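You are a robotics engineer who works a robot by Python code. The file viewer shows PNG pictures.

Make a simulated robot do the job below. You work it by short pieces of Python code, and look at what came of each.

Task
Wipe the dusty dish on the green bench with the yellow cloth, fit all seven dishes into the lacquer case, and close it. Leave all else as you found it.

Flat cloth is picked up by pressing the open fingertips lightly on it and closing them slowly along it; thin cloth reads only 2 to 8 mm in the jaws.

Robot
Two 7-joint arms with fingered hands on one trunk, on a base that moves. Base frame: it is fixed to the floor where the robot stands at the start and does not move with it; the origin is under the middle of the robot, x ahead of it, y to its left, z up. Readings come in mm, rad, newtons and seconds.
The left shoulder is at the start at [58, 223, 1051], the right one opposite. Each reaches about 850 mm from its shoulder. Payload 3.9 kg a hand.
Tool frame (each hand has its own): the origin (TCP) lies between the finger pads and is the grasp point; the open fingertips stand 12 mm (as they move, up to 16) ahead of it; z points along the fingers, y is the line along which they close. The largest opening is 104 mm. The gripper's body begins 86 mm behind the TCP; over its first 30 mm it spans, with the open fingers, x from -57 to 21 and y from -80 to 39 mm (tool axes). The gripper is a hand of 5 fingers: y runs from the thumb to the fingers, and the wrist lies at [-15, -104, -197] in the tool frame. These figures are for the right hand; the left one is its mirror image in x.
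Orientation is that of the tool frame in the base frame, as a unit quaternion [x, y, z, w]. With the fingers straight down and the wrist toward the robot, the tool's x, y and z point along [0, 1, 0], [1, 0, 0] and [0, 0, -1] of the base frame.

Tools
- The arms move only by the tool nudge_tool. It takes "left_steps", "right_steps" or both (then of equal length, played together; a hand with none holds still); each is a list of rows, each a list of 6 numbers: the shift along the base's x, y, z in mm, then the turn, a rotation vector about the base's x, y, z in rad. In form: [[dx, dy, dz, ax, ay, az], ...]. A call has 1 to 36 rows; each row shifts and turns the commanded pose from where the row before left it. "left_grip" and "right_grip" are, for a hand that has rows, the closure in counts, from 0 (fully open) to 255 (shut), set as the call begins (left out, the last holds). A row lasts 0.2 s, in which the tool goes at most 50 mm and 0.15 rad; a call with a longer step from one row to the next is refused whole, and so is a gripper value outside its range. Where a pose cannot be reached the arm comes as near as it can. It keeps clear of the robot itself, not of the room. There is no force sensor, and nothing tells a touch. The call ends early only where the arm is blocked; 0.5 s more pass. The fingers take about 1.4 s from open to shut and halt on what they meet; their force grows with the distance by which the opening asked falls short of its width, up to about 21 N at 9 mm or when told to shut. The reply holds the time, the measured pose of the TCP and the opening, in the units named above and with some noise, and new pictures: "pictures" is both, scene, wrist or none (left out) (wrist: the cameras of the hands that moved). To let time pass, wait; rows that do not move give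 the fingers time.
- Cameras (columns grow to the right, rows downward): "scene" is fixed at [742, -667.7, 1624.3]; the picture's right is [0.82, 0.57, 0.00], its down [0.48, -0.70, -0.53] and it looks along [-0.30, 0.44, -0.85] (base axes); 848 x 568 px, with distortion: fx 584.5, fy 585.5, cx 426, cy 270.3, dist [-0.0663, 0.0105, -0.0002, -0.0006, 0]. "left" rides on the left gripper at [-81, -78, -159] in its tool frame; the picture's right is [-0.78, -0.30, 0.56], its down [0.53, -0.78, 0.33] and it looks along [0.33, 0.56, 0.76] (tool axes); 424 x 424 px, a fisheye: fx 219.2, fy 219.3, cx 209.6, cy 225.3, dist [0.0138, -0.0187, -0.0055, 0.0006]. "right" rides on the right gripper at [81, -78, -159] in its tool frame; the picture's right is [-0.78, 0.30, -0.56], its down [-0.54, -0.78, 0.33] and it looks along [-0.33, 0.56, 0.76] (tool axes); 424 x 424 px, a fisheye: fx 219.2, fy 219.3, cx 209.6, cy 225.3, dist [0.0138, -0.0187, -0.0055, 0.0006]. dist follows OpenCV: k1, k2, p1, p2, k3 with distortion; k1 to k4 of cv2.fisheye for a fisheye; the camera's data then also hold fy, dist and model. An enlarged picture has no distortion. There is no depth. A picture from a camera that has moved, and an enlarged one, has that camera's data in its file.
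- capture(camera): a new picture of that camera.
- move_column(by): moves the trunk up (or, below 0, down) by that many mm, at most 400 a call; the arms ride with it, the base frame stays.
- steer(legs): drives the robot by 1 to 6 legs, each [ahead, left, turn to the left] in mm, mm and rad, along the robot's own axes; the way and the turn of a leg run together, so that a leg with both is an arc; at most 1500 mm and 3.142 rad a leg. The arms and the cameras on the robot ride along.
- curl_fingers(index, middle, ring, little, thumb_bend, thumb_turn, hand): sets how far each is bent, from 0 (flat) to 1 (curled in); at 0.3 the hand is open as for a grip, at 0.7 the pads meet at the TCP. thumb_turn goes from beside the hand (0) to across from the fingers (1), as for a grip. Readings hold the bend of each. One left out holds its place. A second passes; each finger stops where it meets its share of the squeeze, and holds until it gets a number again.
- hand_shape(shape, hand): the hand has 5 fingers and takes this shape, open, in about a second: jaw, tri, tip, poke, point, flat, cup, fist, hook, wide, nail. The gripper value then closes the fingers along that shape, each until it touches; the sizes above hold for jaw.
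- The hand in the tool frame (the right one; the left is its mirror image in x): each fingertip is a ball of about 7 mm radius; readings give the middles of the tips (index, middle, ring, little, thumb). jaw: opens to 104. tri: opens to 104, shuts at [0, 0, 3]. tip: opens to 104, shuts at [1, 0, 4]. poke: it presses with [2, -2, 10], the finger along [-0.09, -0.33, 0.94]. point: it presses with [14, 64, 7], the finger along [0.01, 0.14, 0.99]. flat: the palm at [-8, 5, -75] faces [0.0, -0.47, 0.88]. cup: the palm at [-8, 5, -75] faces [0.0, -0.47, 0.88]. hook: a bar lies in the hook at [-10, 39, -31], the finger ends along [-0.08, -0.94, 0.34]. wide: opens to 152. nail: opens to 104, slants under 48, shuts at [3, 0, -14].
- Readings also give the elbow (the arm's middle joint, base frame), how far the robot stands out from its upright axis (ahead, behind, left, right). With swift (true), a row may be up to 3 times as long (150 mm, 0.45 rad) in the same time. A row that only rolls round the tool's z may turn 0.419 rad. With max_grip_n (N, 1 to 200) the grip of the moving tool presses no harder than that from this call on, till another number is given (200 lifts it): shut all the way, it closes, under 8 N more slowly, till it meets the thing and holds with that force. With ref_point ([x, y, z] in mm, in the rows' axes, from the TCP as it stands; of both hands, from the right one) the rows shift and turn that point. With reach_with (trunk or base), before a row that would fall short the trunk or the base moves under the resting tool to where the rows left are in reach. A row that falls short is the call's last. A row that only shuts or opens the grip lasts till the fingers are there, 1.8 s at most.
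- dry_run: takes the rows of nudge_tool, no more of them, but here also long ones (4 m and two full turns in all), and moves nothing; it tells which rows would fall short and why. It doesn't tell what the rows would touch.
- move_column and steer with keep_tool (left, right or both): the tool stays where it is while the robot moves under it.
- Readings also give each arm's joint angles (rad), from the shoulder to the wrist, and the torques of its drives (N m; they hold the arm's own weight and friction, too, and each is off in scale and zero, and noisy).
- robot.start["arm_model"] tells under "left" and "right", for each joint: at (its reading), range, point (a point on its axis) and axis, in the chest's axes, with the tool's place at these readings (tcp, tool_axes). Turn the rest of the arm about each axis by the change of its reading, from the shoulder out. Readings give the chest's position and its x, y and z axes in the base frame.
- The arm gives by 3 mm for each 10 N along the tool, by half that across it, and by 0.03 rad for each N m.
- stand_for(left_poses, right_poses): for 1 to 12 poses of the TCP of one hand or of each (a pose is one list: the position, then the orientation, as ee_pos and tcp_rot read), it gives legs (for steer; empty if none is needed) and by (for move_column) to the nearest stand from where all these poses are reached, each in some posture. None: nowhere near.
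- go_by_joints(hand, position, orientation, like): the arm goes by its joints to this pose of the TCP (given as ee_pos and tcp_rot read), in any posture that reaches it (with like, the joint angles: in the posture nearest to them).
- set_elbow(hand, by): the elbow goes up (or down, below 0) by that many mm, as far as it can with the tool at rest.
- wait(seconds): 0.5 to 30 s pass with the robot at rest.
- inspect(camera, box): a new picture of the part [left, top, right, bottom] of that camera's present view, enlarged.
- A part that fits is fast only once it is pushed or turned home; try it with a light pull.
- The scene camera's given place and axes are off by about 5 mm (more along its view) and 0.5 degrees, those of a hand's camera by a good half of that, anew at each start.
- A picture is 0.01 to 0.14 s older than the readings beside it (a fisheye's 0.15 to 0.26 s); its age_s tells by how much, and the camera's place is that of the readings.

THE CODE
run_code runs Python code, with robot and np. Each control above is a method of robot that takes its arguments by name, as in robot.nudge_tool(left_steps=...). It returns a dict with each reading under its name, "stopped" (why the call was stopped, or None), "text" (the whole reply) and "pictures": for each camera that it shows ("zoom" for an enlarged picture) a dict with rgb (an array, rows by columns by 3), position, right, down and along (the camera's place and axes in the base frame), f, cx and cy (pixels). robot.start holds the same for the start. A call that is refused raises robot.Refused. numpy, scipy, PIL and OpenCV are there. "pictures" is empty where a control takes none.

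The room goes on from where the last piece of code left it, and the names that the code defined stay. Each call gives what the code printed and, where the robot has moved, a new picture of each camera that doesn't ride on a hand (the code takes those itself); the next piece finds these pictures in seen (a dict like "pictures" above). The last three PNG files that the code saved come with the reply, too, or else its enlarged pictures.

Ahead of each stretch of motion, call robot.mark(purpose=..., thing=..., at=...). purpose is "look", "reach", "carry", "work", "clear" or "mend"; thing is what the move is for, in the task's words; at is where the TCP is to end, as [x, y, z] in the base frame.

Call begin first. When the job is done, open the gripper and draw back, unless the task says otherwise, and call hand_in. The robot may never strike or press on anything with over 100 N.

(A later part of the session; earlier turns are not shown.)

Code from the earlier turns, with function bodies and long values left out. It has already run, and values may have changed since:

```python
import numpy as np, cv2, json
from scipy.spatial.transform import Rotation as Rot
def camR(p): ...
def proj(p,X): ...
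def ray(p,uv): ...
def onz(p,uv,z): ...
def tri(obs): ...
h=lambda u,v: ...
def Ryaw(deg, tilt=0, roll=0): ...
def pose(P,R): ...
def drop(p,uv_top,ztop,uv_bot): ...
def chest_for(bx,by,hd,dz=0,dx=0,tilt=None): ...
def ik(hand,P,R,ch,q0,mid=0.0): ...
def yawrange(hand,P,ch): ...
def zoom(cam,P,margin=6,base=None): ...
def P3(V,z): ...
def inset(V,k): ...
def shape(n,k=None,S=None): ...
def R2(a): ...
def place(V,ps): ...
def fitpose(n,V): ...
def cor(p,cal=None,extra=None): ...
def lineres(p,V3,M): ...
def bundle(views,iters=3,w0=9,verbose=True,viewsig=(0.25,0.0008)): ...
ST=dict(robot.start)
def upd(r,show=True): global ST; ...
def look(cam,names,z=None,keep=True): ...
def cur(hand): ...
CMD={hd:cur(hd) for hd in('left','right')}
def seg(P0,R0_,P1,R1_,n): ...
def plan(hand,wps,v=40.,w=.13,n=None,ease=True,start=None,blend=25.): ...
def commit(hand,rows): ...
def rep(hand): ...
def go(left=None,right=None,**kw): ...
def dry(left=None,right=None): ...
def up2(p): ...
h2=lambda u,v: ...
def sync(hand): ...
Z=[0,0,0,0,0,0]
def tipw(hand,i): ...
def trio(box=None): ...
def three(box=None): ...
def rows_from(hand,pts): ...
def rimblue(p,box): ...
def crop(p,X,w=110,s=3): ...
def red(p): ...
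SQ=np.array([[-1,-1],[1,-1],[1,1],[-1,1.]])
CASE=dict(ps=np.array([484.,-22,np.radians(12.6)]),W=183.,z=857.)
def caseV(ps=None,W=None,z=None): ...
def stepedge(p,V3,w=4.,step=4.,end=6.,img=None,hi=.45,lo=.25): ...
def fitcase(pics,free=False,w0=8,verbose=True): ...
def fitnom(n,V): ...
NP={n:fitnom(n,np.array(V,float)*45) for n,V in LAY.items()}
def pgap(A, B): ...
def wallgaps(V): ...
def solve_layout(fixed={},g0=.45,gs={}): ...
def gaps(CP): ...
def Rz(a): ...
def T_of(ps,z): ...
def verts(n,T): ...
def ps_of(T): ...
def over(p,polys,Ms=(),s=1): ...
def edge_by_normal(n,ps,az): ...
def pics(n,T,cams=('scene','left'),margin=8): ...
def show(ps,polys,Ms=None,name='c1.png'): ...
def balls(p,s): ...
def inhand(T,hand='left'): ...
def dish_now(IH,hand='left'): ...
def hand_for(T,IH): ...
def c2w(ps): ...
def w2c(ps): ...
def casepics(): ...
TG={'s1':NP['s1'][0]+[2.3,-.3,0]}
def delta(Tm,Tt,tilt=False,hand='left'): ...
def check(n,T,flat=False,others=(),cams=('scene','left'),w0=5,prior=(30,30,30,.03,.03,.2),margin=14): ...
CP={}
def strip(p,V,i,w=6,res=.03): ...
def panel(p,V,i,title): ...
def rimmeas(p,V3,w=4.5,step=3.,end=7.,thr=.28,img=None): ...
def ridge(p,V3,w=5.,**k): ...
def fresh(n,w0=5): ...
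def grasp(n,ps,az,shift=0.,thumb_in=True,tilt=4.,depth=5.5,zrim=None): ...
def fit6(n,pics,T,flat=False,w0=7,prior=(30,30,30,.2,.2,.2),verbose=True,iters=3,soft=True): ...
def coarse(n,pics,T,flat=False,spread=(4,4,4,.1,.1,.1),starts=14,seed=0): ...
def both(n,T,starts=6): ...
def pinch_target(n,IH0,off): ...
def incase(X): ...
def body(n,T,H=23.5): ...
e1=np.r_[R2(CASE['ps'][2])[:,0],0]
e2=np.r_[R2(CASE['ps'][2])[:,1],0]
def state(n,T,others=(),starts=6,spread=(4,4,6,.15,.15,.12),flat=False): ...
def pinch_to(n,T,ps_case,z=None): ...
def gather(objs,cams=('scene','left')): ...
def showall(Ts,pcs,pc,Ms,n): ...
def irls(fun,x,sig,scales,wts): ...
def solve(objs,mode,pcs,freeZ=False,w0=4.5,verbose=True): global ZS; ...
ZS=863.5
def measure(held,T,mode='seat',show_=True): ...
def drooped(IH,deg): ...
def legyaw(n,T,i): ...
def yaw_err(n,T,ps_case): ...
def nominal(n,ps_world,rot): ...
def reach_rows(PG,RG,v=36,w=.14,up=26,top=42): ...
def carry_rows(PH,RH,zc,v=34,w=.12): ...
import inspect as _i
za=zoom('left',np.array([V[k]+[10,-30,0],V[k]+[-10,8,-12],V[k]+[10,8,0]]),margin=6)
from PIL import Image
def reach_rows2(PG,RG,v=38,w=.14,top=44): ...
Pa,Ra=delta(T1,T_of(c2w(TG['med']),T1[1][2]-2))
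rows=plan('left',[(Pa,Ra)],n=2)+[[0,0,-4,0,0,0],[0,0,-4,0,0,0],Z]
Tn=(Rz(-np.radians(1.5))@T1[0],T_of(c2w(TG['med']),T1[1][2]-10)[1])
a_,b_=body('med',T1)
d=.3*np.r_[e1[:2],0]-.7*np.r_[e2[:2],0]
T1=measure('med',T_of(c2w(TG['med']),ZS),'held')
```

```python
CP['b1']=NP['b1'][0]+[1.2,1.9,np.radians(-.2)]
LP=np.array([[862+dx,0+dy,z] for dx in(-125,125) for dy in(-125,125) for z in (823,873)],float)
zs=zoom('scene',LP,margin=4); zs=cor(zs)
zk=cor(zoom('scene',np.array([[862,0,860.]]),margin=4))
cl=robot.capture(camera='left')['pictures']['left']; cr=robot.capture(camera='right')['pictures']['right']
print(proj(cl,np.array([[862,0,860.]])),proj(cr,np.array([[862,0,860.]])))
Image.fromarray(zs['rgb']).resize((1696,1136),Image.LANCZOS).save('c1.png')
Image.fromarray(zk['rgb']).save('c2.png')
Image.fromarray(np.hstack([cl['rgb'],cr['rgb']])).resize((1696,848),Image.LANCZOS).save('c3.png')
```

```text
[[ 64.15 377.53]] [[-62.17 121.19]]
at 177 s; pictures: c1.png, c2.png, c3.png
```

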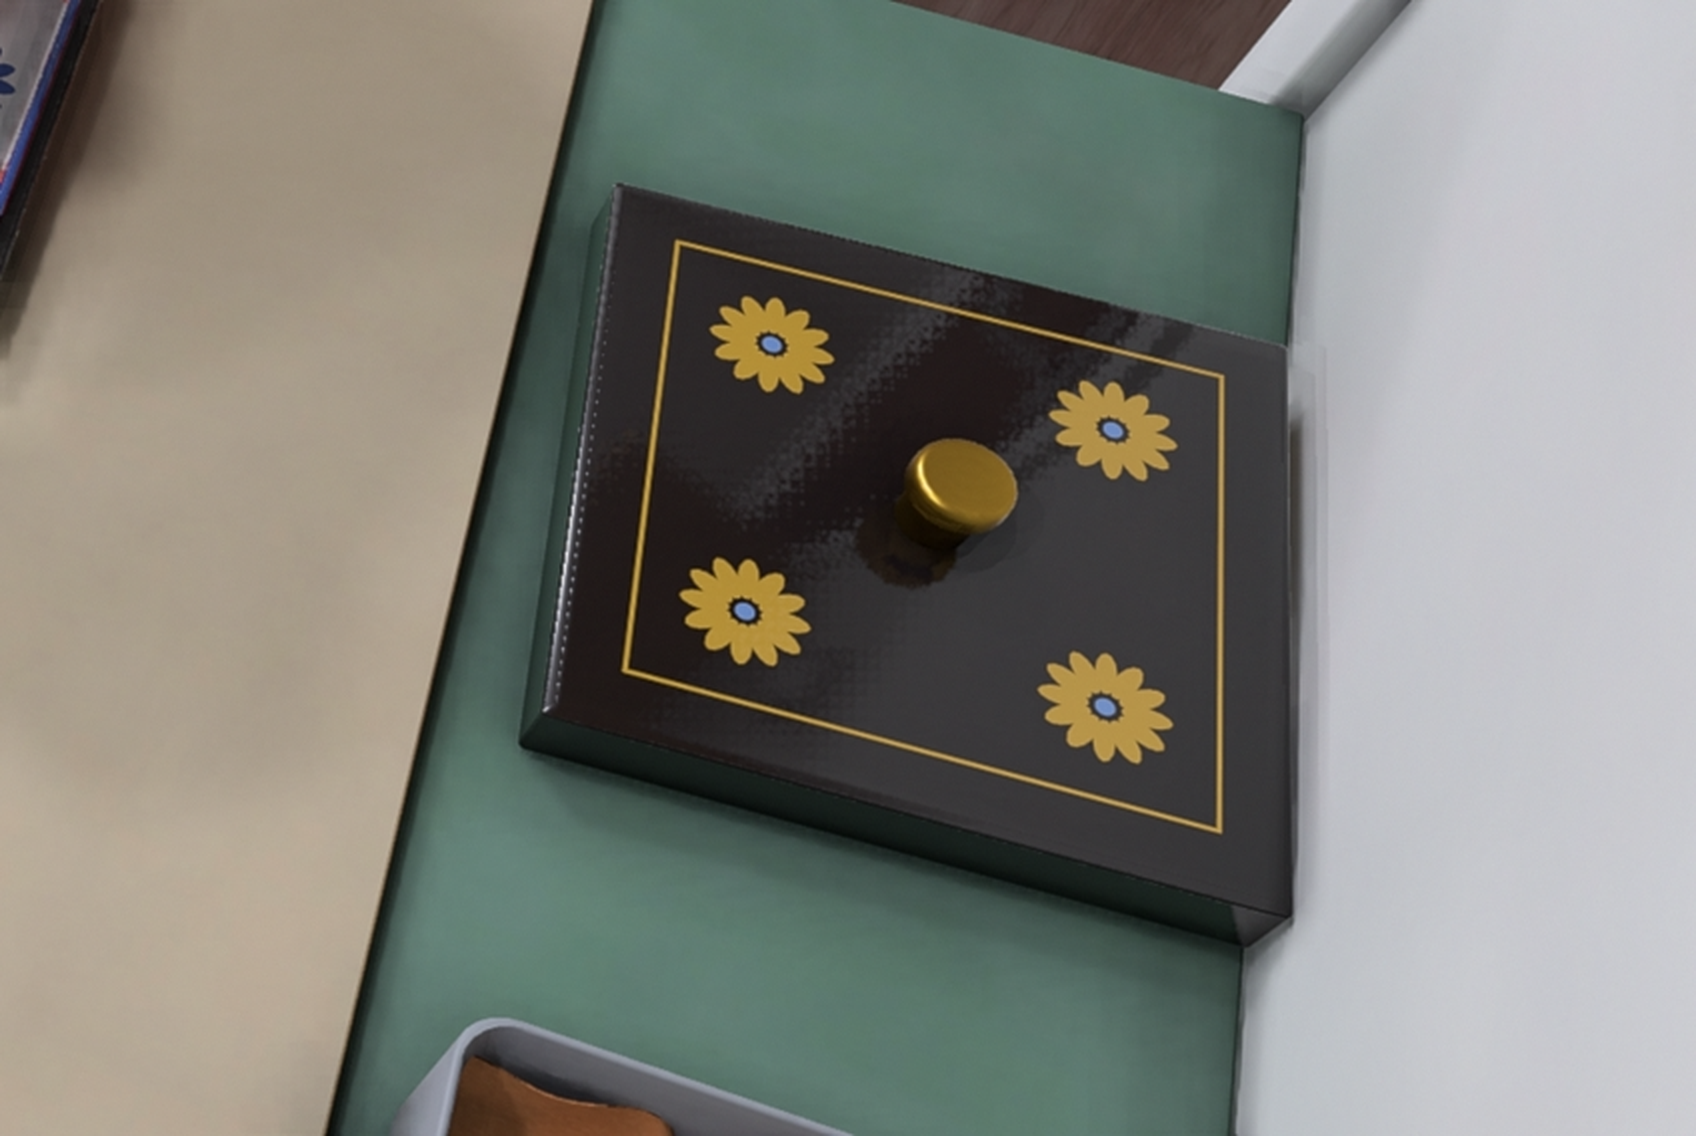

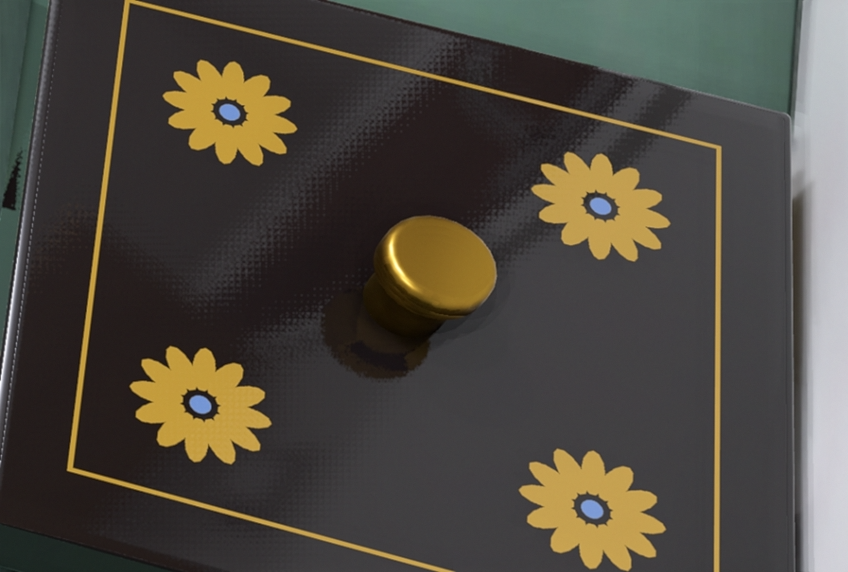

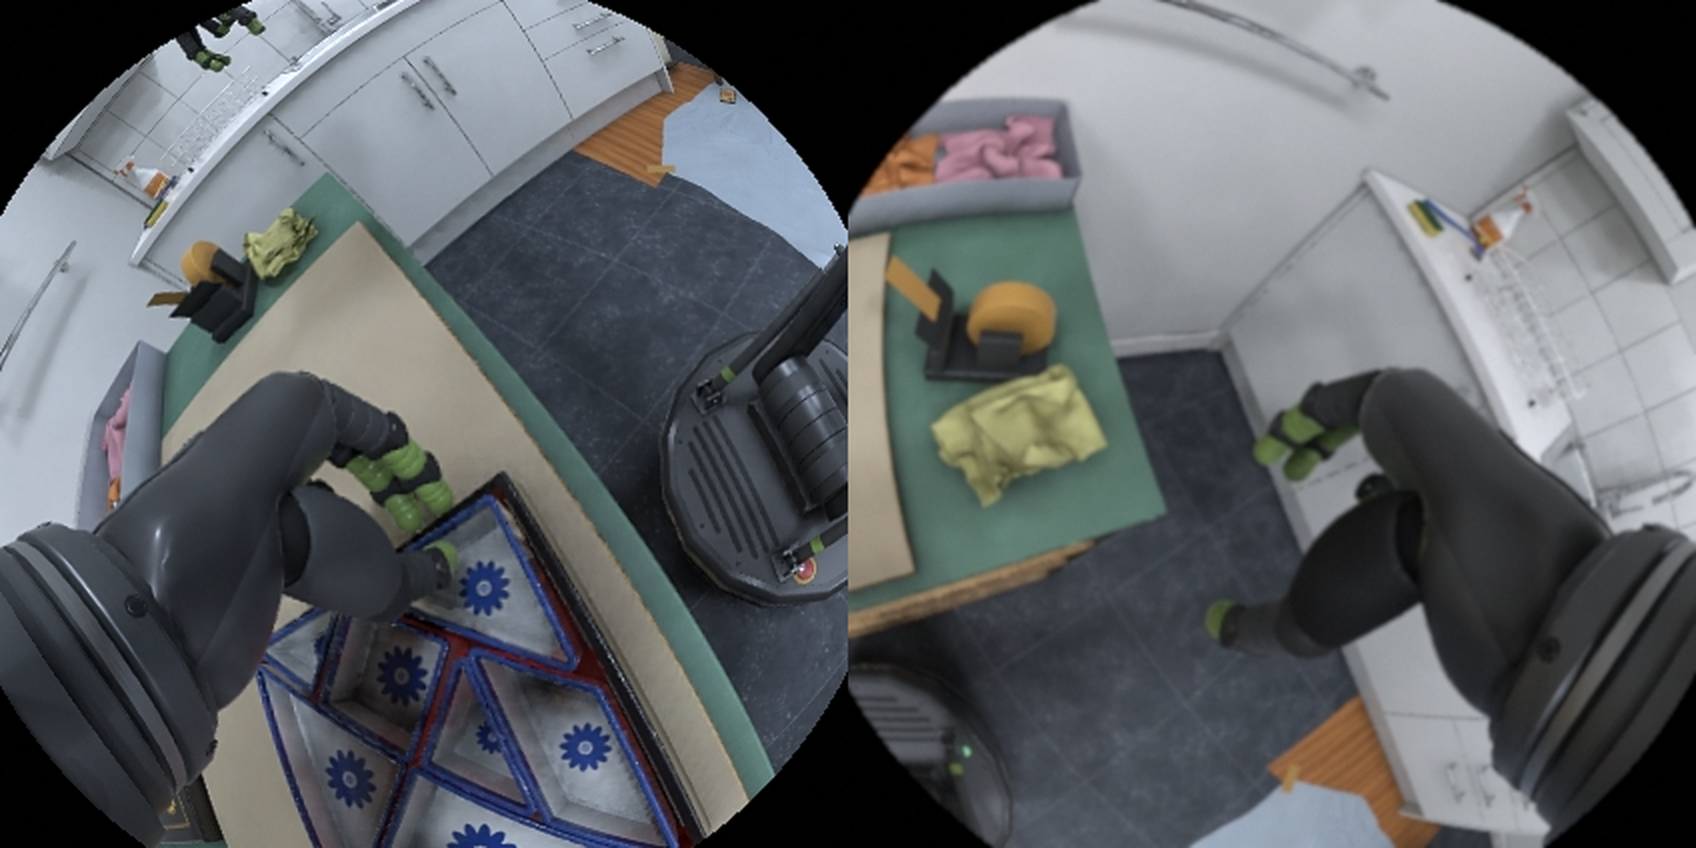

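```python
top=[(617,184),(1287,347),(1292,914),(545,710)]; bot=[(1245,946),(520,745)]
fr=[(679,242),(1222,377),(1219,830),(625,671)]; fl=[(771,344),(1112,430),(1104,706),(744,610)]
for zb in (821,823,825):
    B=np.array([onz(zs,h(*p) if False else ((p[0]-.5)/2,(p[1]-.5)/2),zb) for p in bot]); print(zb,B)
    for zt in (845,848,851,854):
        Tt=np.array([onz(zs,((p[0]-.5)/2,(p[1]-.5)/2),zt) for p in top]); print('   ',zt,(Tt[2:]-B)[:,:2].ravel(),[np.linalg.norm(Tt[i]-Tt[i-1]).round(1) for i in range(4)],Tt.mean(0))
```

```text
821 [[[ 994.69  -65.02  821.  ]]

 [[ 798.07 -120.56  821.  ]]]
    845 [ 0.52 -0.85 24.   -0.15 -1.52 24.  ] [np.float64(202.8), np.float64(205.2), np.float64(203.1), np.float64(205.1)] [[868.84   3.64 845.  ]]
    848 [-0.45 -3.16 27.   -0.37 -3.62 27.  ] [np.float64(202.0), np.float64(204.4), np.float64(202.3), np.float64(204.4)] [[868.35   1.06 848.  ]]
    851 [-1.43 -5.48 30.   -0.58 -5.72 30.  ] [np.float64(201.2), np.float64(203.6), np.float64(201.5), np.float64(203.6)] [[867.86  -1.53 851.  ]]
    854 [-2.4  -7.8  33.   -0.8  -7.82 33.  ] [np.float64(200.4), np.float64(202.8), np.float64(200.8), np.float64(202.8)] [[867.37  -4.11 854.  ]]
823 [[[ 994.06  -66.52  823.  ]]

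 [[ 797.93 -121.92  823.  ]]]
    845 [ 1.15  0.66 22.   -0.01 -0.15 22.  ] [np.float64(202.8), np.float64(205.2), np.float64(203.1), np.float64(205.1)] [[868.84   3.64 845.  ]]
    848 [ 0.18 -1.66 25.   -0.23 -2.25 25.  ] [np.float64(202.0), np.float64(204.4), np.float64(202.3), np.float64(204.4)] [[868.35   1.06 848.  ]]
    851 [-0.8  -3.98 28.   -0.44 -4.35 28.  ] [np.float64(201.2), np.float64(203.6), np.float64(201.5), np.float64(203.6)] [[867.86  -1.53 851.  ]]
    854 [-1.77 -6.29 31.   -0.66 -6.45 31.  ] [np.float64(200.4), np.float64(202.8), np.float64(200.8), np.float64(202.8)] [[867.37  -4.11 854.  ]]
825 [[[ 993.43  -68.02  825.  ]]

 [[ 797.79 -123.28  825.  ]]]
    845 [ 1.78  2.16 20.    0.13  1.21 20.  ] [np.float64(202.8), np.float64(205.2), np.float64(203.1), np.float64(205.1)] [[868.84   3.64 845.  ]]
    848 [ 0.8  -0.16 23.   -0.09 -0.89 23.  ] [np.float64(202.0), np.float64(204.4), np.float64(202.3), np.float64(204.4)] [[868.35   1.06 848.  ]]
    851 [-0.17 -2.48 26.   -0.3  -2.99 26.  ] [np.float64(201.2), np.float64(203.6), np.float64(201.5), np.float64(203.6)] [[867.86  -1.53 851.  ]]
    854 [-1.15 -4.79 29.   -0.52 -5.09 29.  ] [np.float64(200.4), np.float64(202.8), np.float64(200.8), np.float64(202.8)] [[867.37  -4.11 854.  ]]
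at 177 s; pictures: none, as the robot has not moved
```

```python
ZL=845.3
Fr=np.array([onz(zs,h(*p),ZL)[0] for p in fr]); Fl=np.array([onz(zs,h(*p),ZL)[0] for p in fl]); Tp=np.array([onz(zs,h(*p),ZL)[0] for p in top])
for A in (Fr,Fl,Tp):
    print(A.mean(0),[np.linalg.norm(A[i]-A[i-1]).round(1) for i in range(4)],[((np.degrees(np.arctan2(*(A[i]-A[i-1])[1::-1]))+45)%90-45).round(2) for i in range(4)])
LC=Fl.mean(0)
for z in (862,866,870,874):
    c=onz(zk,(437,262),z)[0]; e=[onz(zk,p,z-2)[0] for p in[(375,255),(497,275)]]; print(z,c-LC,np.linalg.norm(e[0]-e[1]))
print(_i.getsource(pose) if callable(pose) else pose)
print(ST.keys() if isinstance(ST,dict) else ST)
```

```text
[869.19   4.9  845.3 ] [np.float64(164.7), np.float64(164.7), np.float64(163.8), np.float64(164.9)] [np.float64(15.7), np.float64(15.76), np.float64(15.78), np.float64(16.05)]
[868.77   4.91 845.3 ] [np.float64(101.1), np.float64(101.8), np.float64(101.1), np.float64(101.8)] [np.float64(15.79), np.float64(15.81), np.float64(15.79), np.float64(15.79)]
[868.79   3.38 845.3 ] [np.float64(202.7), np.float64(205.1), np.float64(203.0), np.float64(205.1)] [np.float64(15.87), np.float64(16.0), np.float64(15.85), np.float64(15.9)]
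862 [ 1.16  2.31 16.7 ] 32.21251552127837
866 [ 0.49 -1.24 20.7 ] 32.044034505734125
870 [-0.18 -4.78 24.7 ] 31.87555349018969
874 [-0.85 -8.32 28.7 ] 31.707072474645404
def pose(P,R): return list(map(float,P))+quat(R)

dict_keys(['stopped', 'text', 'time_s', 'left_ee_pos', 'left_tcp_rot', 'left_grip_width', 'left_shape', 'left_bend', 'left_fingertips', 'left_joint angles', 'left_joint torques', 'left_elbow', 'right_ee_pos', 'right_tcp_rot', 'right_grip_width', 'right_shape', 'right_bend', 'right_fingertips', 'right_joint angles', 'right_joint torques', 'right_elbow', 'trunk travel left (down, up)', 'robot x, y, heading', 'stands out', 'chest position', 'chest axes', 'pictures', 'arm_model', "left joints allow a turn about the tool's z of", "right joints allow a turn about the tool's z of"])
at 177 s; pictures: none, as the robot has not moved
```

```python
print({k:ST[k] for k in ['trunk travel left (down, up)','robot x, y, heading','stands out','chest position','chest axes']})
print({k:robot.start[k] for k in ['trunk travel left (down, up)','chest position','chest axes']})
KN=np.array([868.9,4.9,859.]); CC=np.r_[CASE['ps'][:2],859+23.]
for yw in (10,0,-15,-30):
    Rk=Ryaw(yw); Rc=Ryaw(yw-3.8)
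    a=robot.stand_for(left_poses=[pose(KN,Rk),pose(KN+[0,0,55],Rk)])
    b=robot.stand_for(left_poses=[pose(KN,Rk),pose(KN+[0,0,55],Rk),pose(CC,Rc),pose(CC+[0,0,30],Rc)])
    print(yw,a['text'].replace('\n',' | ')[:300]); print('   both',b['text'].replace('\n',' | ')[:300])
P0,R0c=CMD['left']
for yw in (0,):
    dry(left=[[0,0,50,0,0,0],np.r_[KN-P0,Rot.from_matrix(Ryaw(yw)@R0c.T).as_rotvec()].tolist(),[0,0,-50,0,0,0]])
```

```text
{'trunk travel left (down, up)': [-255.0, 136.0], 'robot x, y, heading': [58.4, -207.1, -0.002], 'stands out': [453.0, 390.0, 523.0, 620.0], 'chest position': [49.7, -207.0, 1143.1], 'chest axes': [[0.9978, -0.0014, -0.0658], [0.0014, 1.0, 0.001], [0.0658, -0.0011, 0.9978]]}
{'trunk travel left (down, up)': [-175.0, 216.0], 'chest position': [18.8, -2.4, 1056.9], 'chest axes': [[0.9859, 0.0003, -0.1672], [0.0, 1.0, 0.0019], [0.1672, -0.0019, 0.9859]]}
10 legs: [[75.0, -150.0, 0.0], [0.0, 0.0, -0.524]] | by: -100.0
   both legs: [[75.0, -150.0, 0.0], [0.0, 0.0, -0.262]] | by: -200.0
0 legs: [[0.0, 75.0, 0.0], [0.0, 0.0, -1.047]] | by: 0.0
   both legs: [[75.0, -150.0, 0.0], [0.0, 0.0, -0.524]] | by: -200.0
-15 legs: [[0.0, 75.0, 0.0], [0.0, 0.0, -1.047]] | by: -100.0
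   both legs: [[0.0, 0.0, -0.524]] | by: -200.0
-30 legs: [[0.0, 150.0, 0.0], [0.0, 0.0, -1.047]] | by: -100.0
   both legs: [[0.0, 0.0, -0.524]] | by: -200.0
left hand would fall short: row 2, 3 (row 2: the arm is stretched; short by 48.0 mm and 0.157 rad; the last pose is in reach with the trunk moved by -150.0 mm; with reach_with the robot looks for a place from which the rows are in reach)
left fingertips at the last pose, as now bent (base frame): [[882.0, -4.0, 854.0], [882.0, 14.0, 855.0], [862.0, 30.0, 915.0], [860.0, 41.0, 922.0], [855.0, 5.0, 855.0]]
at 177 s; pictures: scene
```

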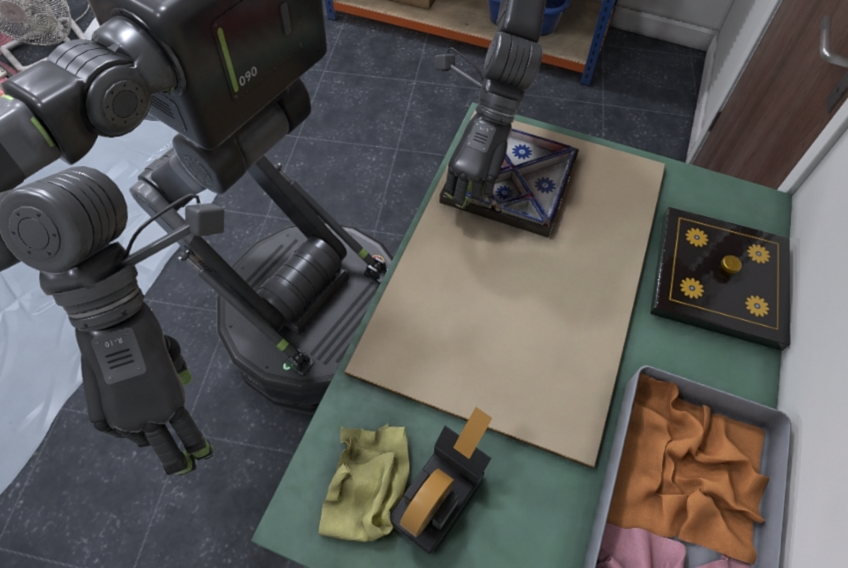

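```python
KN=np.array([868.9,4.9,859.]); RK=Ryaw(8)
P0,R0c=CMD['left']
W=np.array([745.,-25,925.]); RW=Ryaw(-12)
rv=Rot.from_matrix(RW@R0c.T).as_rotvec(); Rm=lambda s: Rot.from_rotvec(rv*s).as_matrix()@R0c
u=(W-P0)*[1,1,0]; u/=np.linalg.norm(u)
rows=[[0,0,8,0,0,0],[0,0,14,0,0,0]]+plan('left',[(np.r_[(P0+u*22)[:2],912],Rm(.05)),(W,RW)],v=38,w=.14,start=(P0+[0,0,22],R0c))
dry(left=rows)
robot.mark(purpose='reach',thing='knob of the lacquer lid',at=KN.tolist())
r=go(left=rows)
T=measure('med',T_of(c2w(CP['med']),ZS),'held'); CP['med']=w2c(ps_of(T))
```

```text
every row is in reach
left fingertips at the last pose, as now bent (base frame): [[756.0, -36.0, 920.0], [759.0, -18.0, 921.0], [744.0, 2.0, 981.0], [744.0, 13.0, 988.0], [731.0, -21.0, 921.0]]
left t 180.5 pos [746.5 -25.8 924.1] err [ 1.5 -0.8 -0.9] rot err mrad [ 4.07 -1.85 -3.13] yaw -12.2 open 13.8 elbow [386.1, 142.1, 1204.3]
   tips [[-9.1, 13.0, 3.3], [8.9, 12.3, 2.8], [25.0, -6.8, -55.5], [36.4, -8.1, -61.8], [0.5, -13.9, 3.4]] q [1.908, 0.449, -2.173, 1.126, 1.696, -0.665, 0.513] tau [20.22, -0.65, 2.93, -2.62, -0.34, 0.56, 0.1]
["left joints allow a turn about the tool's z of: [0.873, -1.396]"]
left view off [0. 0. 0.] [0. 0. 0.] case [485.18 -20.19] 12.11 ZS 863.50 (0.00) case z 855.79 (0.00)
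[('s1', 's', 49, 0.1), ('b2', 's', 124, 0.08), ('b1', 's', 121, 0.05), ('par', 's', 77, 0.11), ('s2', 's', 47, 0.08), ('sq', 's', 59, 0.17), ('med', 's', 76, 0.03), ('case', 's', 33, 0.1)]
med z 864.9 tilt [ 0.19 -0.41] sd [1.35 2.51 3.23] [0.68 0.75 0.29]
  s1 off [ 1.17 -1.4 ] rot -1.35 {'far': 4.55, 'right': -0.26} {}
  b2 off [1.68 1.68] rot -0.16 {'far': 0.15, 'left': 3.83, 'right': 7.04} {'s1': 3.57}
  b1 off [1.76 1.61] rot -0.45 {'far': 3.47, 'left': -0.19, 'near': 7.41} {'b2': 1.06}
  par off [0.24 4.29] rot -0.53 {'left': 0.95, 'near': 2.11} {'b1': 0.83}
  s2 off [-1.68  4.39] rot -0.67 {} {'b2': 5.48, 'b1': 1.73, 'par': -0.28}
  sq off [1.42 3.86] rot -0.34 {'right': 6.92} {'s1': 4.4, 'b2': 0.14, 'b1': 0.24, 'par': 6.13, 's2': 4.05}
  med off [ 1.3  -0.02] rot -1.93 {'near': 2.46, 'right': 0.25} {'s1': 6.46, 'par': 1.8, 's2': 5.38, 'sq': 4.51}
at 181 s; pictures: scene, c1.png
```

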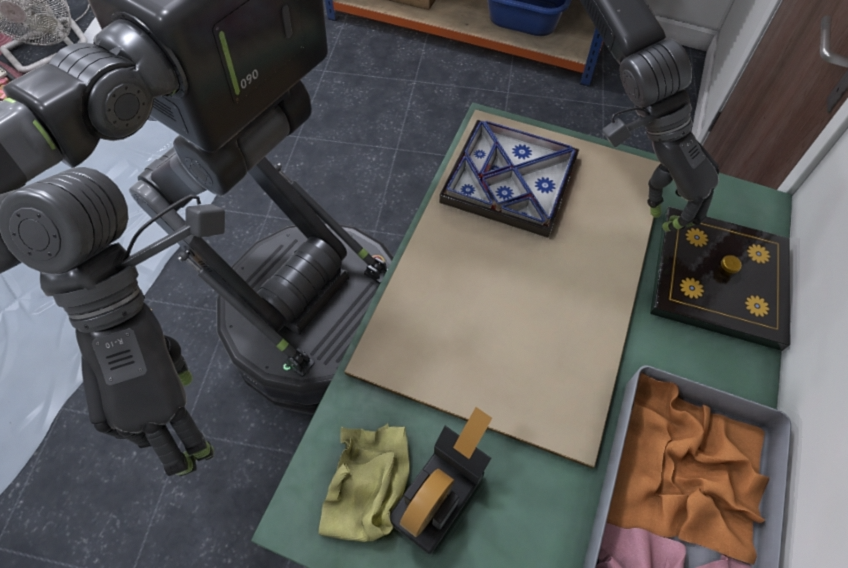

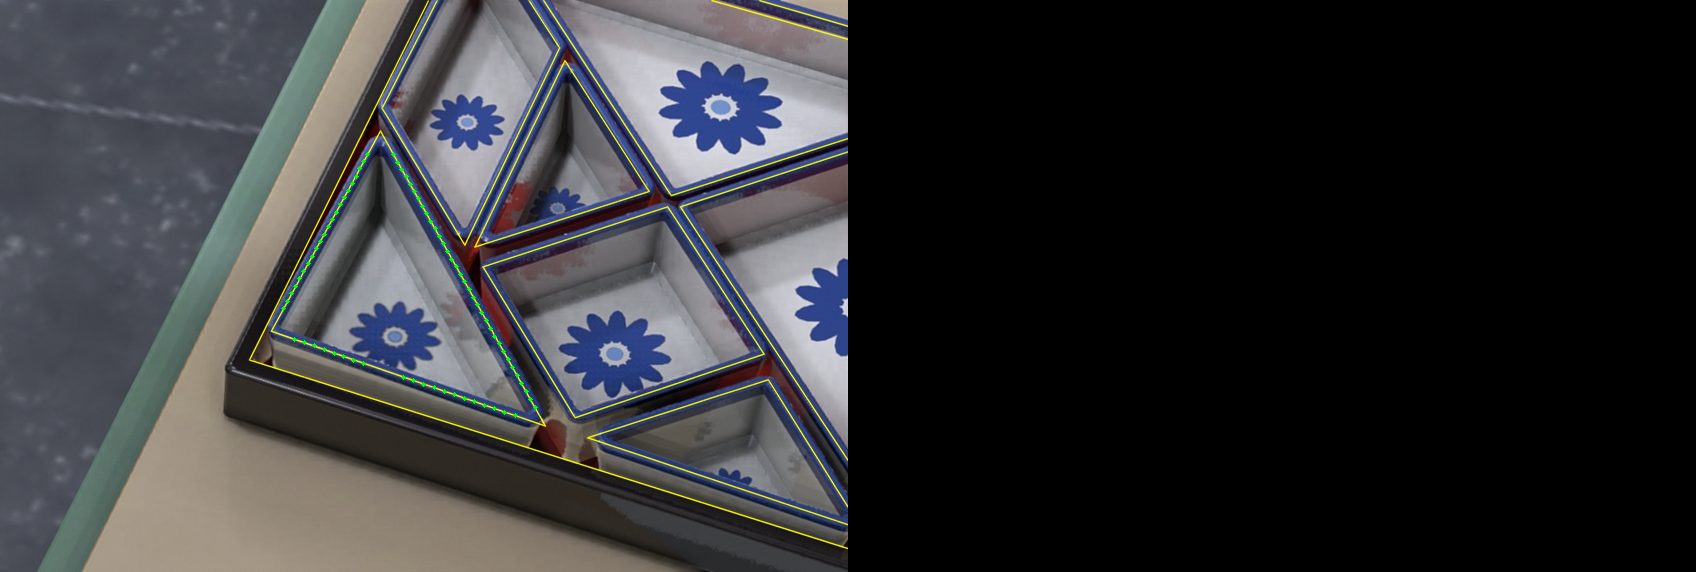

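```python
zc=cor(zoom('scene',np.vstack([caseV(),caseV()-[0,0,22]]),margin=8))
Image.fromarray(zc['rgb']).resize((1696,1136),Image.LANCZOS).save('c1.png')
for m in CP:
    Tm=T_of(c2w(CP[m]),ZS); p=cor(zoom('scene',verts(m,Tm),margin=10)); fit6(m,[p],Tm,w0=3)
print(CASE)
```

```text
s1 at [547.69 -89.03 868.42] yaw 10.99 tilt deg [0.4  0.05] sd [1.46 4.47 5.74] [0.92 1.3  0.89] [[(22, -0.0), (13, 0.0), (14, -0.0)]]
b2 at [545.51  -6.87 864.81] yaw 102.00 tilt deg [ 0.37 -0.02] sd [0.49 1.86 2.15] [0.24 0.33 0.07] [[(52, -0.0), (36, -0.0), (36, -0.01)]]
b1 at [473.26  41.9  861.84] yaw -168.24 tilt deg [ 0.22 -0.35] sd [0.72 1.89 2.08] [0.28 0.27 0.25] [[(51, -0.0), (35, -0.0), (35, 0.0)]]
par at [413.3   -7.24 862.04] yaw -78.39 tilt deg [1.68 1.03] sd [1.75 3.46 4.02] [0.49 0.96 0.12] [[(24, 0.0), (15, 0.0), (24, 0.01), (15, 0.03)]]
s2 at [455.08 -26.46 868.14] yaw -78.29 tilt deg [-0.3   1.05] sd [3.65 8.01 9.36] [1.17 1.48 0.52] [[(22, -0.03), (12, -0.0), (14, 0.04)]]
sq at [496.48 -62.87 867.01] yaw -123.18 tilt deg [ 0.13 -0.29] sd [1.3  3.1  3.94] [0.66 0.36 0.37] [[(15, 0.01), (15, -0.01), (14, 0.01), (15, -0.13)]]
med at [441.1  -92.49 866.65] yaw 145.16 tilt deg [ 0.27 -0.11] sd [1.15 2.15 2.75] [0.49 0.46 0.18] [[(34, -0.0), (22, 0.0), (20, 0.0)]]
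{'ps': array([485.18, -20.19,   0.21]), 'W': np.float64(183.25382407349463), 'z': np.float64(855.7905648897904)}
at 181 s; pictures: c1.png
```

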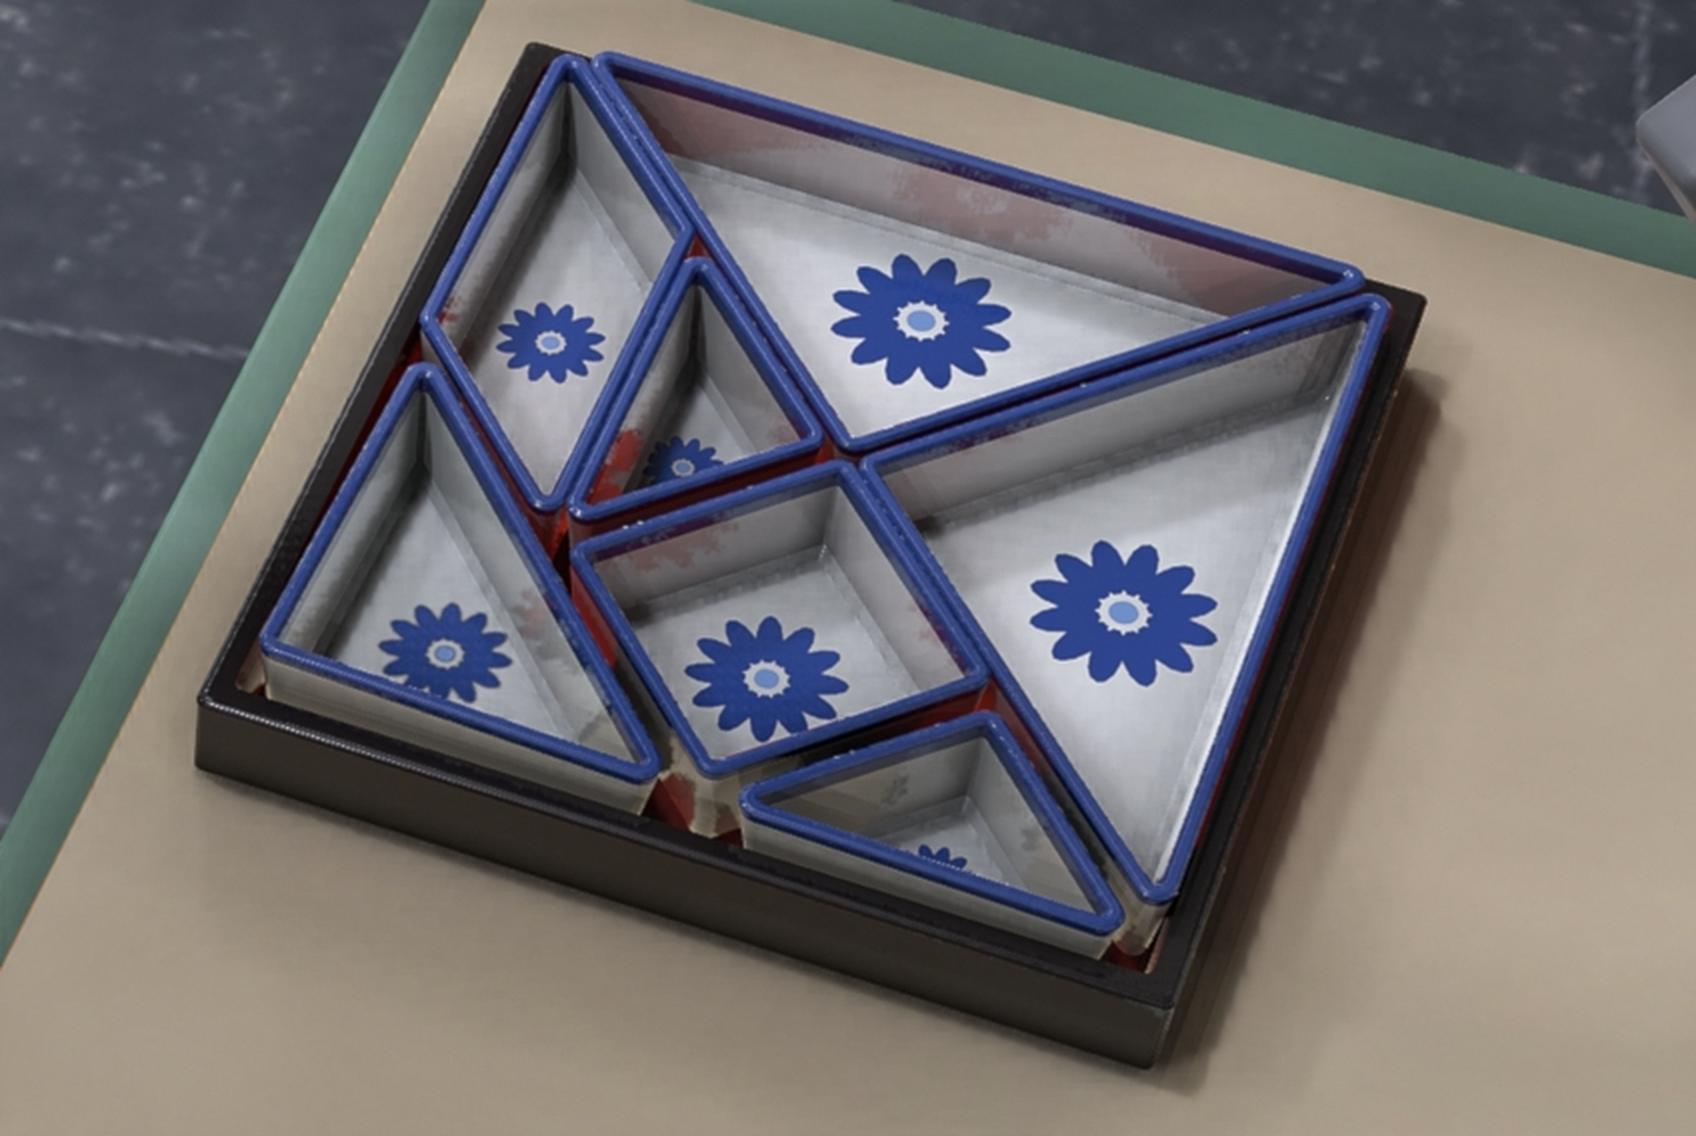

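```python
Vp=verts('par',T_of(c2w(CP['par']),ZS)); k=np.argmax(Vp[:,1])
zt=cor(zoom('scene',Vp[k:k+1]+[[8,-12,0]],margin=4))
A=Image.fromarray(za['rgb'][110:230,160:280]).resize((840,840),Image.LANCZOS)
uv=proj(zt,Vp[k:k+1])[0]; print(uv)
x0,y0=int(uv[0])-70,max(0,int(uv[1])-50); print(x0,y0)
Bm=Image.fromarray(zt['rgb'][y0:y0+168,x0:x0+168]).resize((840,840),Image.LANCZOS)
Image.fromarray(np.hstack([np.array(A),np.array(Bm)])).save('c1.png')
Image.fromarray(zt['rgb']).save('c2.png')
```

```text
[397.73 241.32]
327 191
at 181 s; pictures: c1.png, c2.png
```

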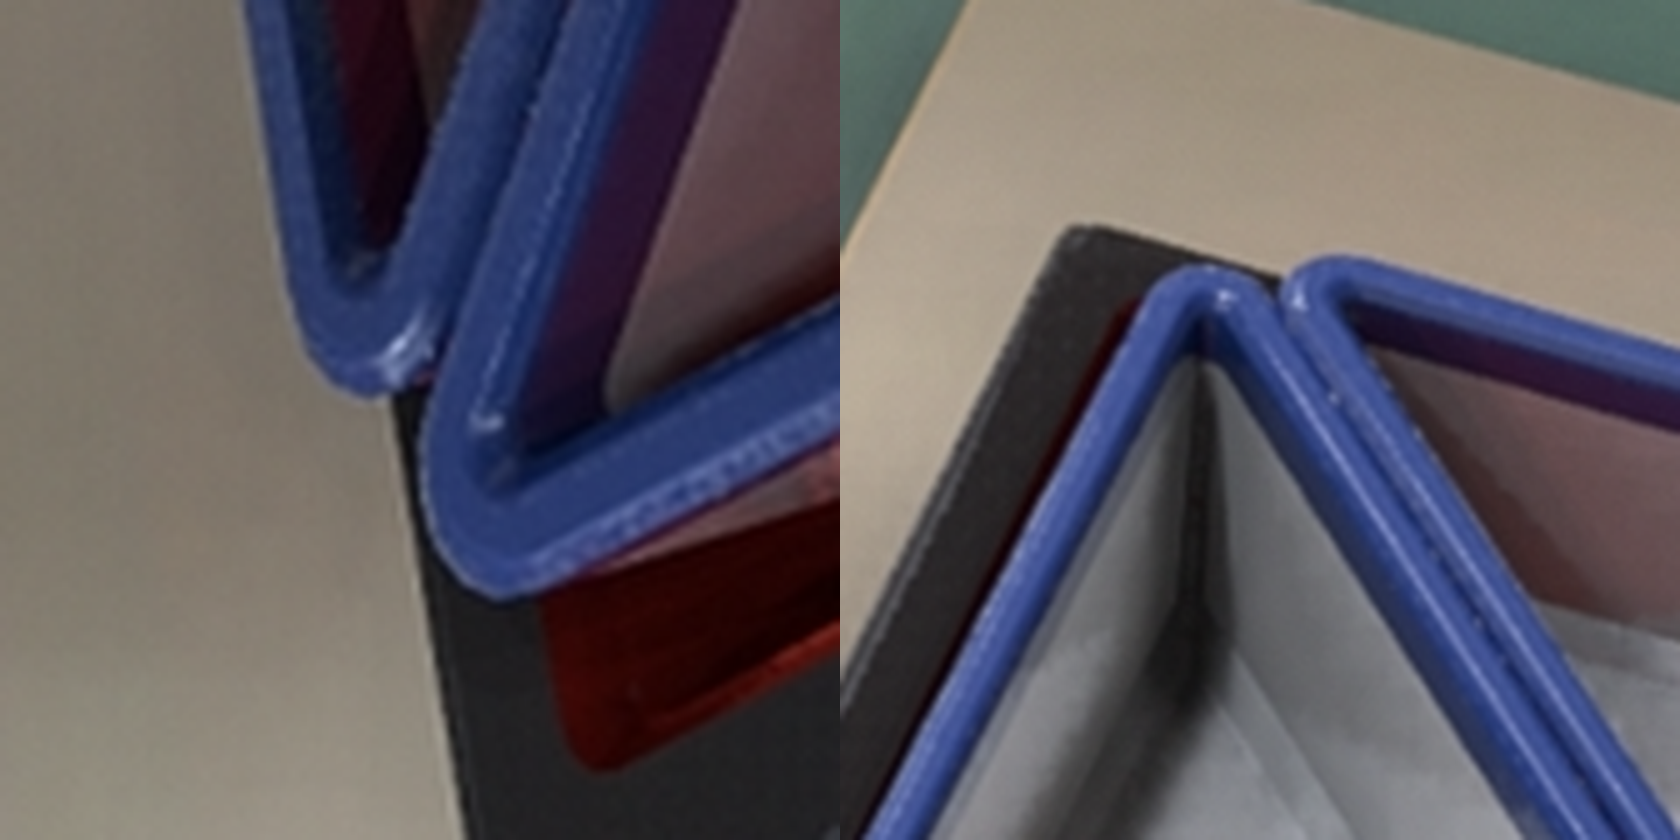

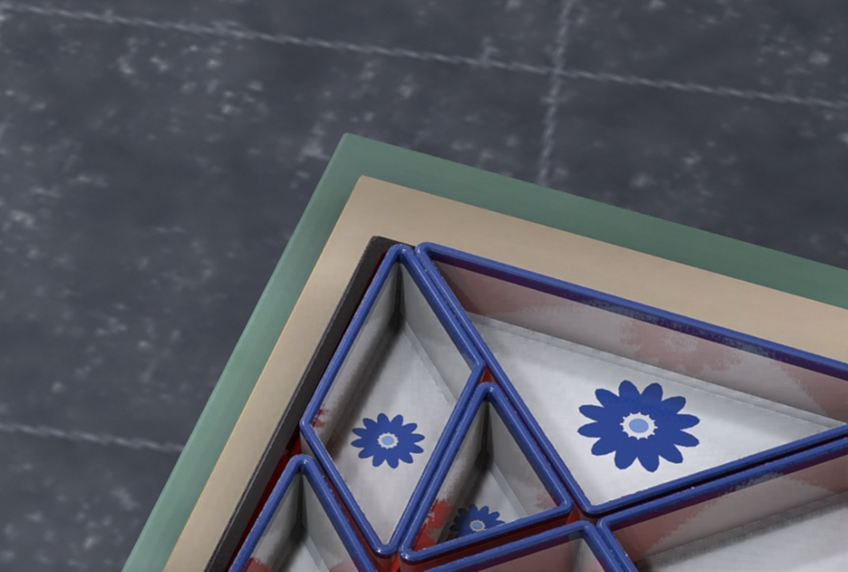

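```python
zac=cor(za)
la=lambda u,v:(160+(u+.5)/7-.5,110+(v+.5)/7-.5); sb=lambda u,v:(x0+(u-840+.5)/5-.5,y0+(v+.5)/5-.5)
for nm,a,b in(('b1',(362,292),(1338,302)),('par',(508,490),(1203,315))):
    print(nm,tri([(zac,la(*a)),(zt,sb(*b))]),onz(zac,la(*a),865),onz(zt,sb(*b),865))
```

```text
b1 (array([390.42,  51.37, 862.93]), [np.float64(0.8), np.float64(0.8)]) [[390.13  50.34 865.  ]] [[391.77  48.31 865.  ]]
par (array([384.06,  45.85, 862.61]), [np.float64(0.7), np.float64(0.7)]) [[383.83  44.36 865.  ]] [[385.49  42.69 865.  ]]
at 181 s; pictures: none, as the robot has not moved
```

```python
r=upd(robot.steer(legs=[[0,0,-.38]],keep_tool='left'))
print(r['text'])
print(cur('left'),CMD['left'])
```

```text
time_s: 184.1
left_ee_pos: [745.2, -21.5, 924.9]
left_tcp_rot: [0.777, 0.63, 0.003, 0.002]
left_grip_width: 13.8
left_shape: tri
left_bend: [0.66, 0.66, 0.95, 0.96, 0.65, 1.0]
left_fingertips: [[-9.1, 13.0, 3.3], [8.9, 12.3, 2.8], [25.0, -6.8, -55.5], [36.4, -8.1, -61.8], [0.5, -13.9, 3.4]]
left_joint angles: [2.197, 1.051, -2.417, 1.569, 1.365, -0.71, 0.815]
left_joint torques: [14.76, -5.08, 3.65, -1.47, -0.51, 0.32, 0.1]
left_elbow: [415.0, 191.0, 1213.9]
right_ee_pos: [259.7, -761.2, 1066.4]
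right_tcp_rot: [0.958, 0.287, 0.001, 0.002]
right_grip_width: 67.8
right_shape: tri
right_bend: [0.44, 0.44, 0.95, 0.96, 0.45, 0.99]
right_fingertips: [[8.5, 39.6, 3.6], [-8.9, 41.4, 3.9], [-24.8, -7.6, -54.6], [-35.1, -8.9, -61.1], [-0.6, -41.8, 2.7]]
right_joint angles: [0.11, 1.677, 0.346, 2.133, 1.265, -1.583, 1.145]
right_joint torques: [6.7, 13.57, 6.11, -0.88, -0.7, 0.37, 0.1]
right_elbow: [-98.2, -731.7, 1176.8]
trunk travel left (down, up): [-254.0, 137.0]
robot x, y, heading: [61.3, -209.2, -0.376]
stands out: [621.0, 392.0, 574.0, 619.0]
chest position: [51.6, -202.3, 1139.6]
chest axes: [[0.9273, -0.3679, -0.0692], [0.3688, 0.9295, 0.0002], [0.0643, -0.0257, 0.9976]]
time_s: 184.1
left_ee_pos: [745.2, -21.5, 924.9]
left_tcp_rot: [0.777, 0.63, 0.003, 0.002]
left_grip_width: 13.8
left_shape: tri
left_bend: [0.66, 0.66, 0.95, 0.96, 0.65, 1.0]
left_fingertips: [[-9.1, 13.0, 3.3], [8.9, 12.3, 2.8], [25.0, -6.8, -55.5], [36.4, -8.1, -61.8], [0.5, -13.9, 3.4]]
left_joint angles: [2.197, 1.051, -2.417, 1.569, 1.365, -0.71, 0.815]
left_joint torques: [14.76, -5.08, 3.65, -1.47, -0.51, 0.32, 0.1]
left_elbow: [415.0, 191.0, 1213.9]
right_ee_pos: [259.7, -761.2, 1066.4]
right_tcp_rot: [0.958, 0.287, 0.001, 0.002]
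right_grip_width: 67.8
right_shape: tri
right_bend: [0.44, 0.44, 0.95, 0.96, 0.45, 0.99]
right_fingertips: [[8.5, 39.6, 3.6], [-8.9, 41.4, 3.9], [-24.8, -7.6, -54.6], [-35.1, -8.9, -61.1], [-0.6, -41.8, 2.7]]
right_joint angles: [0.11, 1.677, 0.346, 2.133, 1.265, -1.583, 1.145]
right_joint torques: [6.7, 13.57, 6.11, -0.88, -0.7, 0.37, 0.1]
right_elbow: [-98.2, -731.7, 1176.8]
trunk travel left (down, up): [-254.0, 137.0]
robot x, y, heading: [61.3, -209.2, -0.376]
stands out: [621.0, 392.0, 574.0, 619.0]
chest position: [51.6, -202.3, 1139.6]
chest axes: [[0.9273, -0.3679, -0.0692], [0.3688, 0.9295, 0.0002], [0.0643, -0.0257, 0.9976]]
(array([745.2, -21.5, 924.9]), array([[ 0.21,  0.98,  0.01],
       [ 0.98, -0.21,  0.  ],
       [ 0.  ,  0.01, -1.  ]])) (array([745., -25., 925.]), array([[ 0.21,  0.98,  0.  ],
       [ 0.98, -0.21,  0.  ],
       [ 0.  , -0.  , -1.  ]]))
at 184 s; pictures: scene
```

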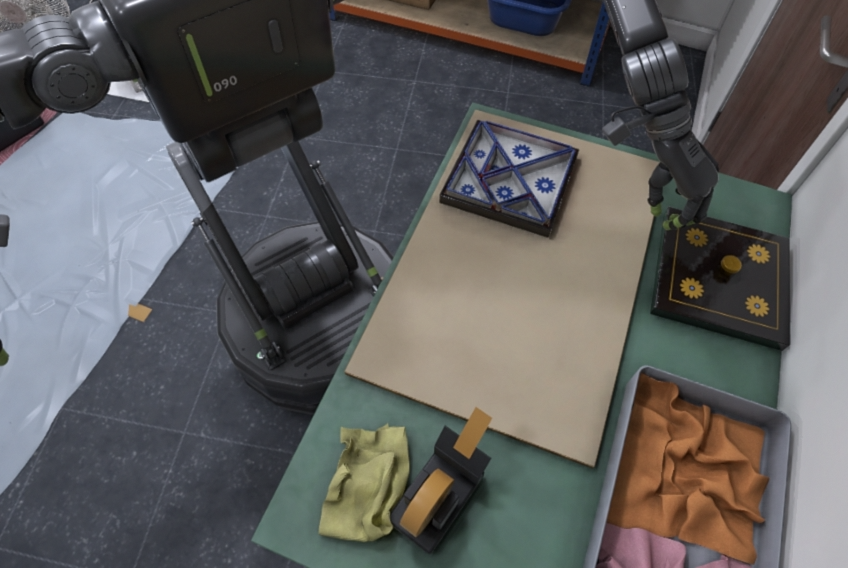

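```python
sync('left'); sync('right')
from scipy.ndimage import map_coordinates, gaussian_filter
from scipy.optimize import least_squares
FRH=82.25
def lidV(T,hw=FRH,dz=0.): return P3(SQ*hw,dz)@T[0].T+T[1]
def goldness(p):
    a=p['rgb'].astype(float); return gaussian_filter((a[...,0]+a[...,1])/2-a[...,2],.6)
def goldline(p,T,w=5.,thr=14):
    g=goldness(p); V=lidV(T); H,Wd=g.shape; out=[]
    for i in range(4):
        A,B=V[i],V[(i+1)%4]; t=(B-A)/np.linalg.norm(B-A); n=np.cross(t,T[0][:,2])
        for s in np.linspace(.05,.95,34):
            X=A+(B-A)*s; o=np.arange(-w,w+.01,.1); uv=proj(p,X+o[:,None]*n)
            if ((X-p['position'])@p['along'])<20 or uv.min()<1 or uv[:,0].max()>Wd-2 or uv[:,1].max()>H-2: continue
            v=map_coordinates(g,[uv[:,1],uv[:,0]],order=1); k=v.argmax(); 
            if k<14 or k>len(o)-15: continue
            lo=max(v[max(0,k-25):k].min(),v[k:k+26].min())
            if v[k]-lo<thr: continue
            m=(np.abs(o-o[k])<2)&(v>lo+.5*(v[k]-lo)); c=(o[m]*(v[m]-lo)).sum()/(v[m]-lo).sum()
            out.append(np.r_[i,proj(p,X+c*n)[0]])
    return np.array(out).reshape(-1,3)
def lres(p,T,M):
    V=lidV(T); r=np.zeros(len(M)); d=ray(p,M[:,1:]) if len(M) else None
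    for i in range(4):
        m=M[:,0]==i
        if m.any():
            n=np.cross(d[m],V[(i+1)%4]-V[i]); n/=np.linalg.norm(n,axis=1,keepdims=True); r[m]=n@(V[i]-p['position'])
    return r
def lidpics(T,cams=('scene','left')):
    out=[]
    for c in cams:
        base=robot.capture(camera=c)['pictures'][c]; V=lidV(T,104)
        if c=='scene': out.append(cor(zoom(c,np.vstack([V,V-[0,0,45]]),margin=5,base=base)))
        else:
            F=lidV(T); 
            for i in range(4):
                for X in (F[i],(F[i]+F[i-1])/2):
                    uv=proj(base,X)[0]
                    if np.hypot(uv[0]-210,uv[1]-225)<215 and 10<uv.min() and uv.max()<414:
                        z=zoom(c,X+np.array([[dx,dy,0] for dx in(-32,32) for dy in(-32,32)]),margin=0,base=base)
                        if z is not None: out.append(cor(z))
    return out
def lidfit(T,pp,mode='held',w0=7,camsd=(1.2,1.2,1.2,.003,.003,.003)):
    x=np.zeros(12)
    def un(x): return (Rot.from_rotvec(x[3:6]).as_matrix()@T[0],T[1]+x[:3])
    def cams(x):
        out=[]
        for p in pp:
            if p['cam']=='left':
                q=dict(p); D=Rot.from_rotvec(x[9:12]).as_matrix(); q['position']=p['position']+x[6:9]; q['right'],q['down'],q['along']=camR(p)@D.T; out.append(q)
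            else: out.append(p)
        return out
    for it in range(3):
        Ms=[goldline(p,un(x),w=w0 if it==0 else 3.5) for p in cams(x)]
        sd=np.array([50,50,50,.5,.5,.5]) if mode=='held' else np.array([50,50,.05,2e-4,2e-4,.5])
        def f(x): return np.concatenate([lres(p,un(x),M)/.5 for p,M in zip(cams(x),Ms)])
        def ff(x):
            r=f(x); r=np.sign(r)*np.sqrt(np.log1p(r*r)); return np.r_[r,x[:6]/sd,x[6:]/np.array(camsd)]
        s=least_squares(ff,x,x_scale=np.r_[1,1,1,.01,.01,.01,1,1,1,.005,.005,.005]); x=s.x
    Tn=un(x); C=np.linalg.inv(s.jac.T@s.jac)
    print('lid',Tn[1],'yaw %.2f'%np.degrees(ps_of(Tn)[2]),'normal deg',np.degrees(Tn[0][:2,2]),'sd',np.sqrt(np.diag(C))[:3],np.degrees(np.sqrt(np.diag(C))[3:6]),'\n  left cam off',x[6:9],x[9:]*1e3)
    print('  ',[(p['cam'][0],len(M),round(float(np.median(np.abs(lres(p,Tn,M)))),2)) for p,M in zip(cams(x),Ms) if len(M)])
    return Tn,cams(x),Ms,x
print(SQ)
TL0=T_of(np.array([868.9,4.9,np.radians(15.8)]),ZL)
pp=lidpics(TL0); TL,pc,Ms,x=lidfit(TL0,pp,'seat',camsd=(5,5,5,.004,.004,.004))
P0,R0c=CMD['left']
RC=Ryaw(8-3.8-90); PC=np.r_[CASE['ps'][:2],882.]
dry(left=[np.r_[KN+[0,0,30]-P0,Rot.from_matrix(RK@R0c.T).as_rotvec()].tolist(),[0,0,-30,0,0,0],[-15,-4,50,0,0,0],np.r_[PC+[0,0,30]-KN-[-15,-4,50],Rot.from_matrix(RC@RK.T).as_rotvec()].tolist(),[0,0,-30,0,0,0]])
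cl=robot.capture(camera='left')['pictures']['left']; zk2=zoom('left',KN+np.array([[dx,dy,0] for dx in(-25,25) for dy in(-25,25)]),margin=0,base=cl)
Image.fromarray(np.hstack([cl['rgb'],zk2['rgb']])).resize((1696,848),Image.LANCZOS).save('c1.png')
```

```text
[[-1. -1.]
 [ 1. -1.]
 [ 1.  1.]
 [-1.  1.]]
lid [869.45   3.5  845.32] yaw 15.82 normal deg [-0.   -0.01] sd [0.08 0.1  0.05] [0.01 0.01 0.08] 
  left cam off [-1.81 -0.75  0.39] [0.88 0.82 0.87]
   [('s', 127, 0.21), ('l', 25, 0.04), ('l', 19, 0.01), ('l', 33, 0.01), ('l', 39, 0.04), ('l', 14, 0.01), ('l', 2, 0.17)]
every row is in reach
left fingertips at the last pose, as now bent (base frame): [[477.0, -36.0, 877.0], [495.0, -34.0, 878.0], [509.0, -13.0, 937.0], [520.0, -11.0, 943.0], [484.0, -8.0, 878.0]]
at 184 s; pictures: scene, c1.png
```

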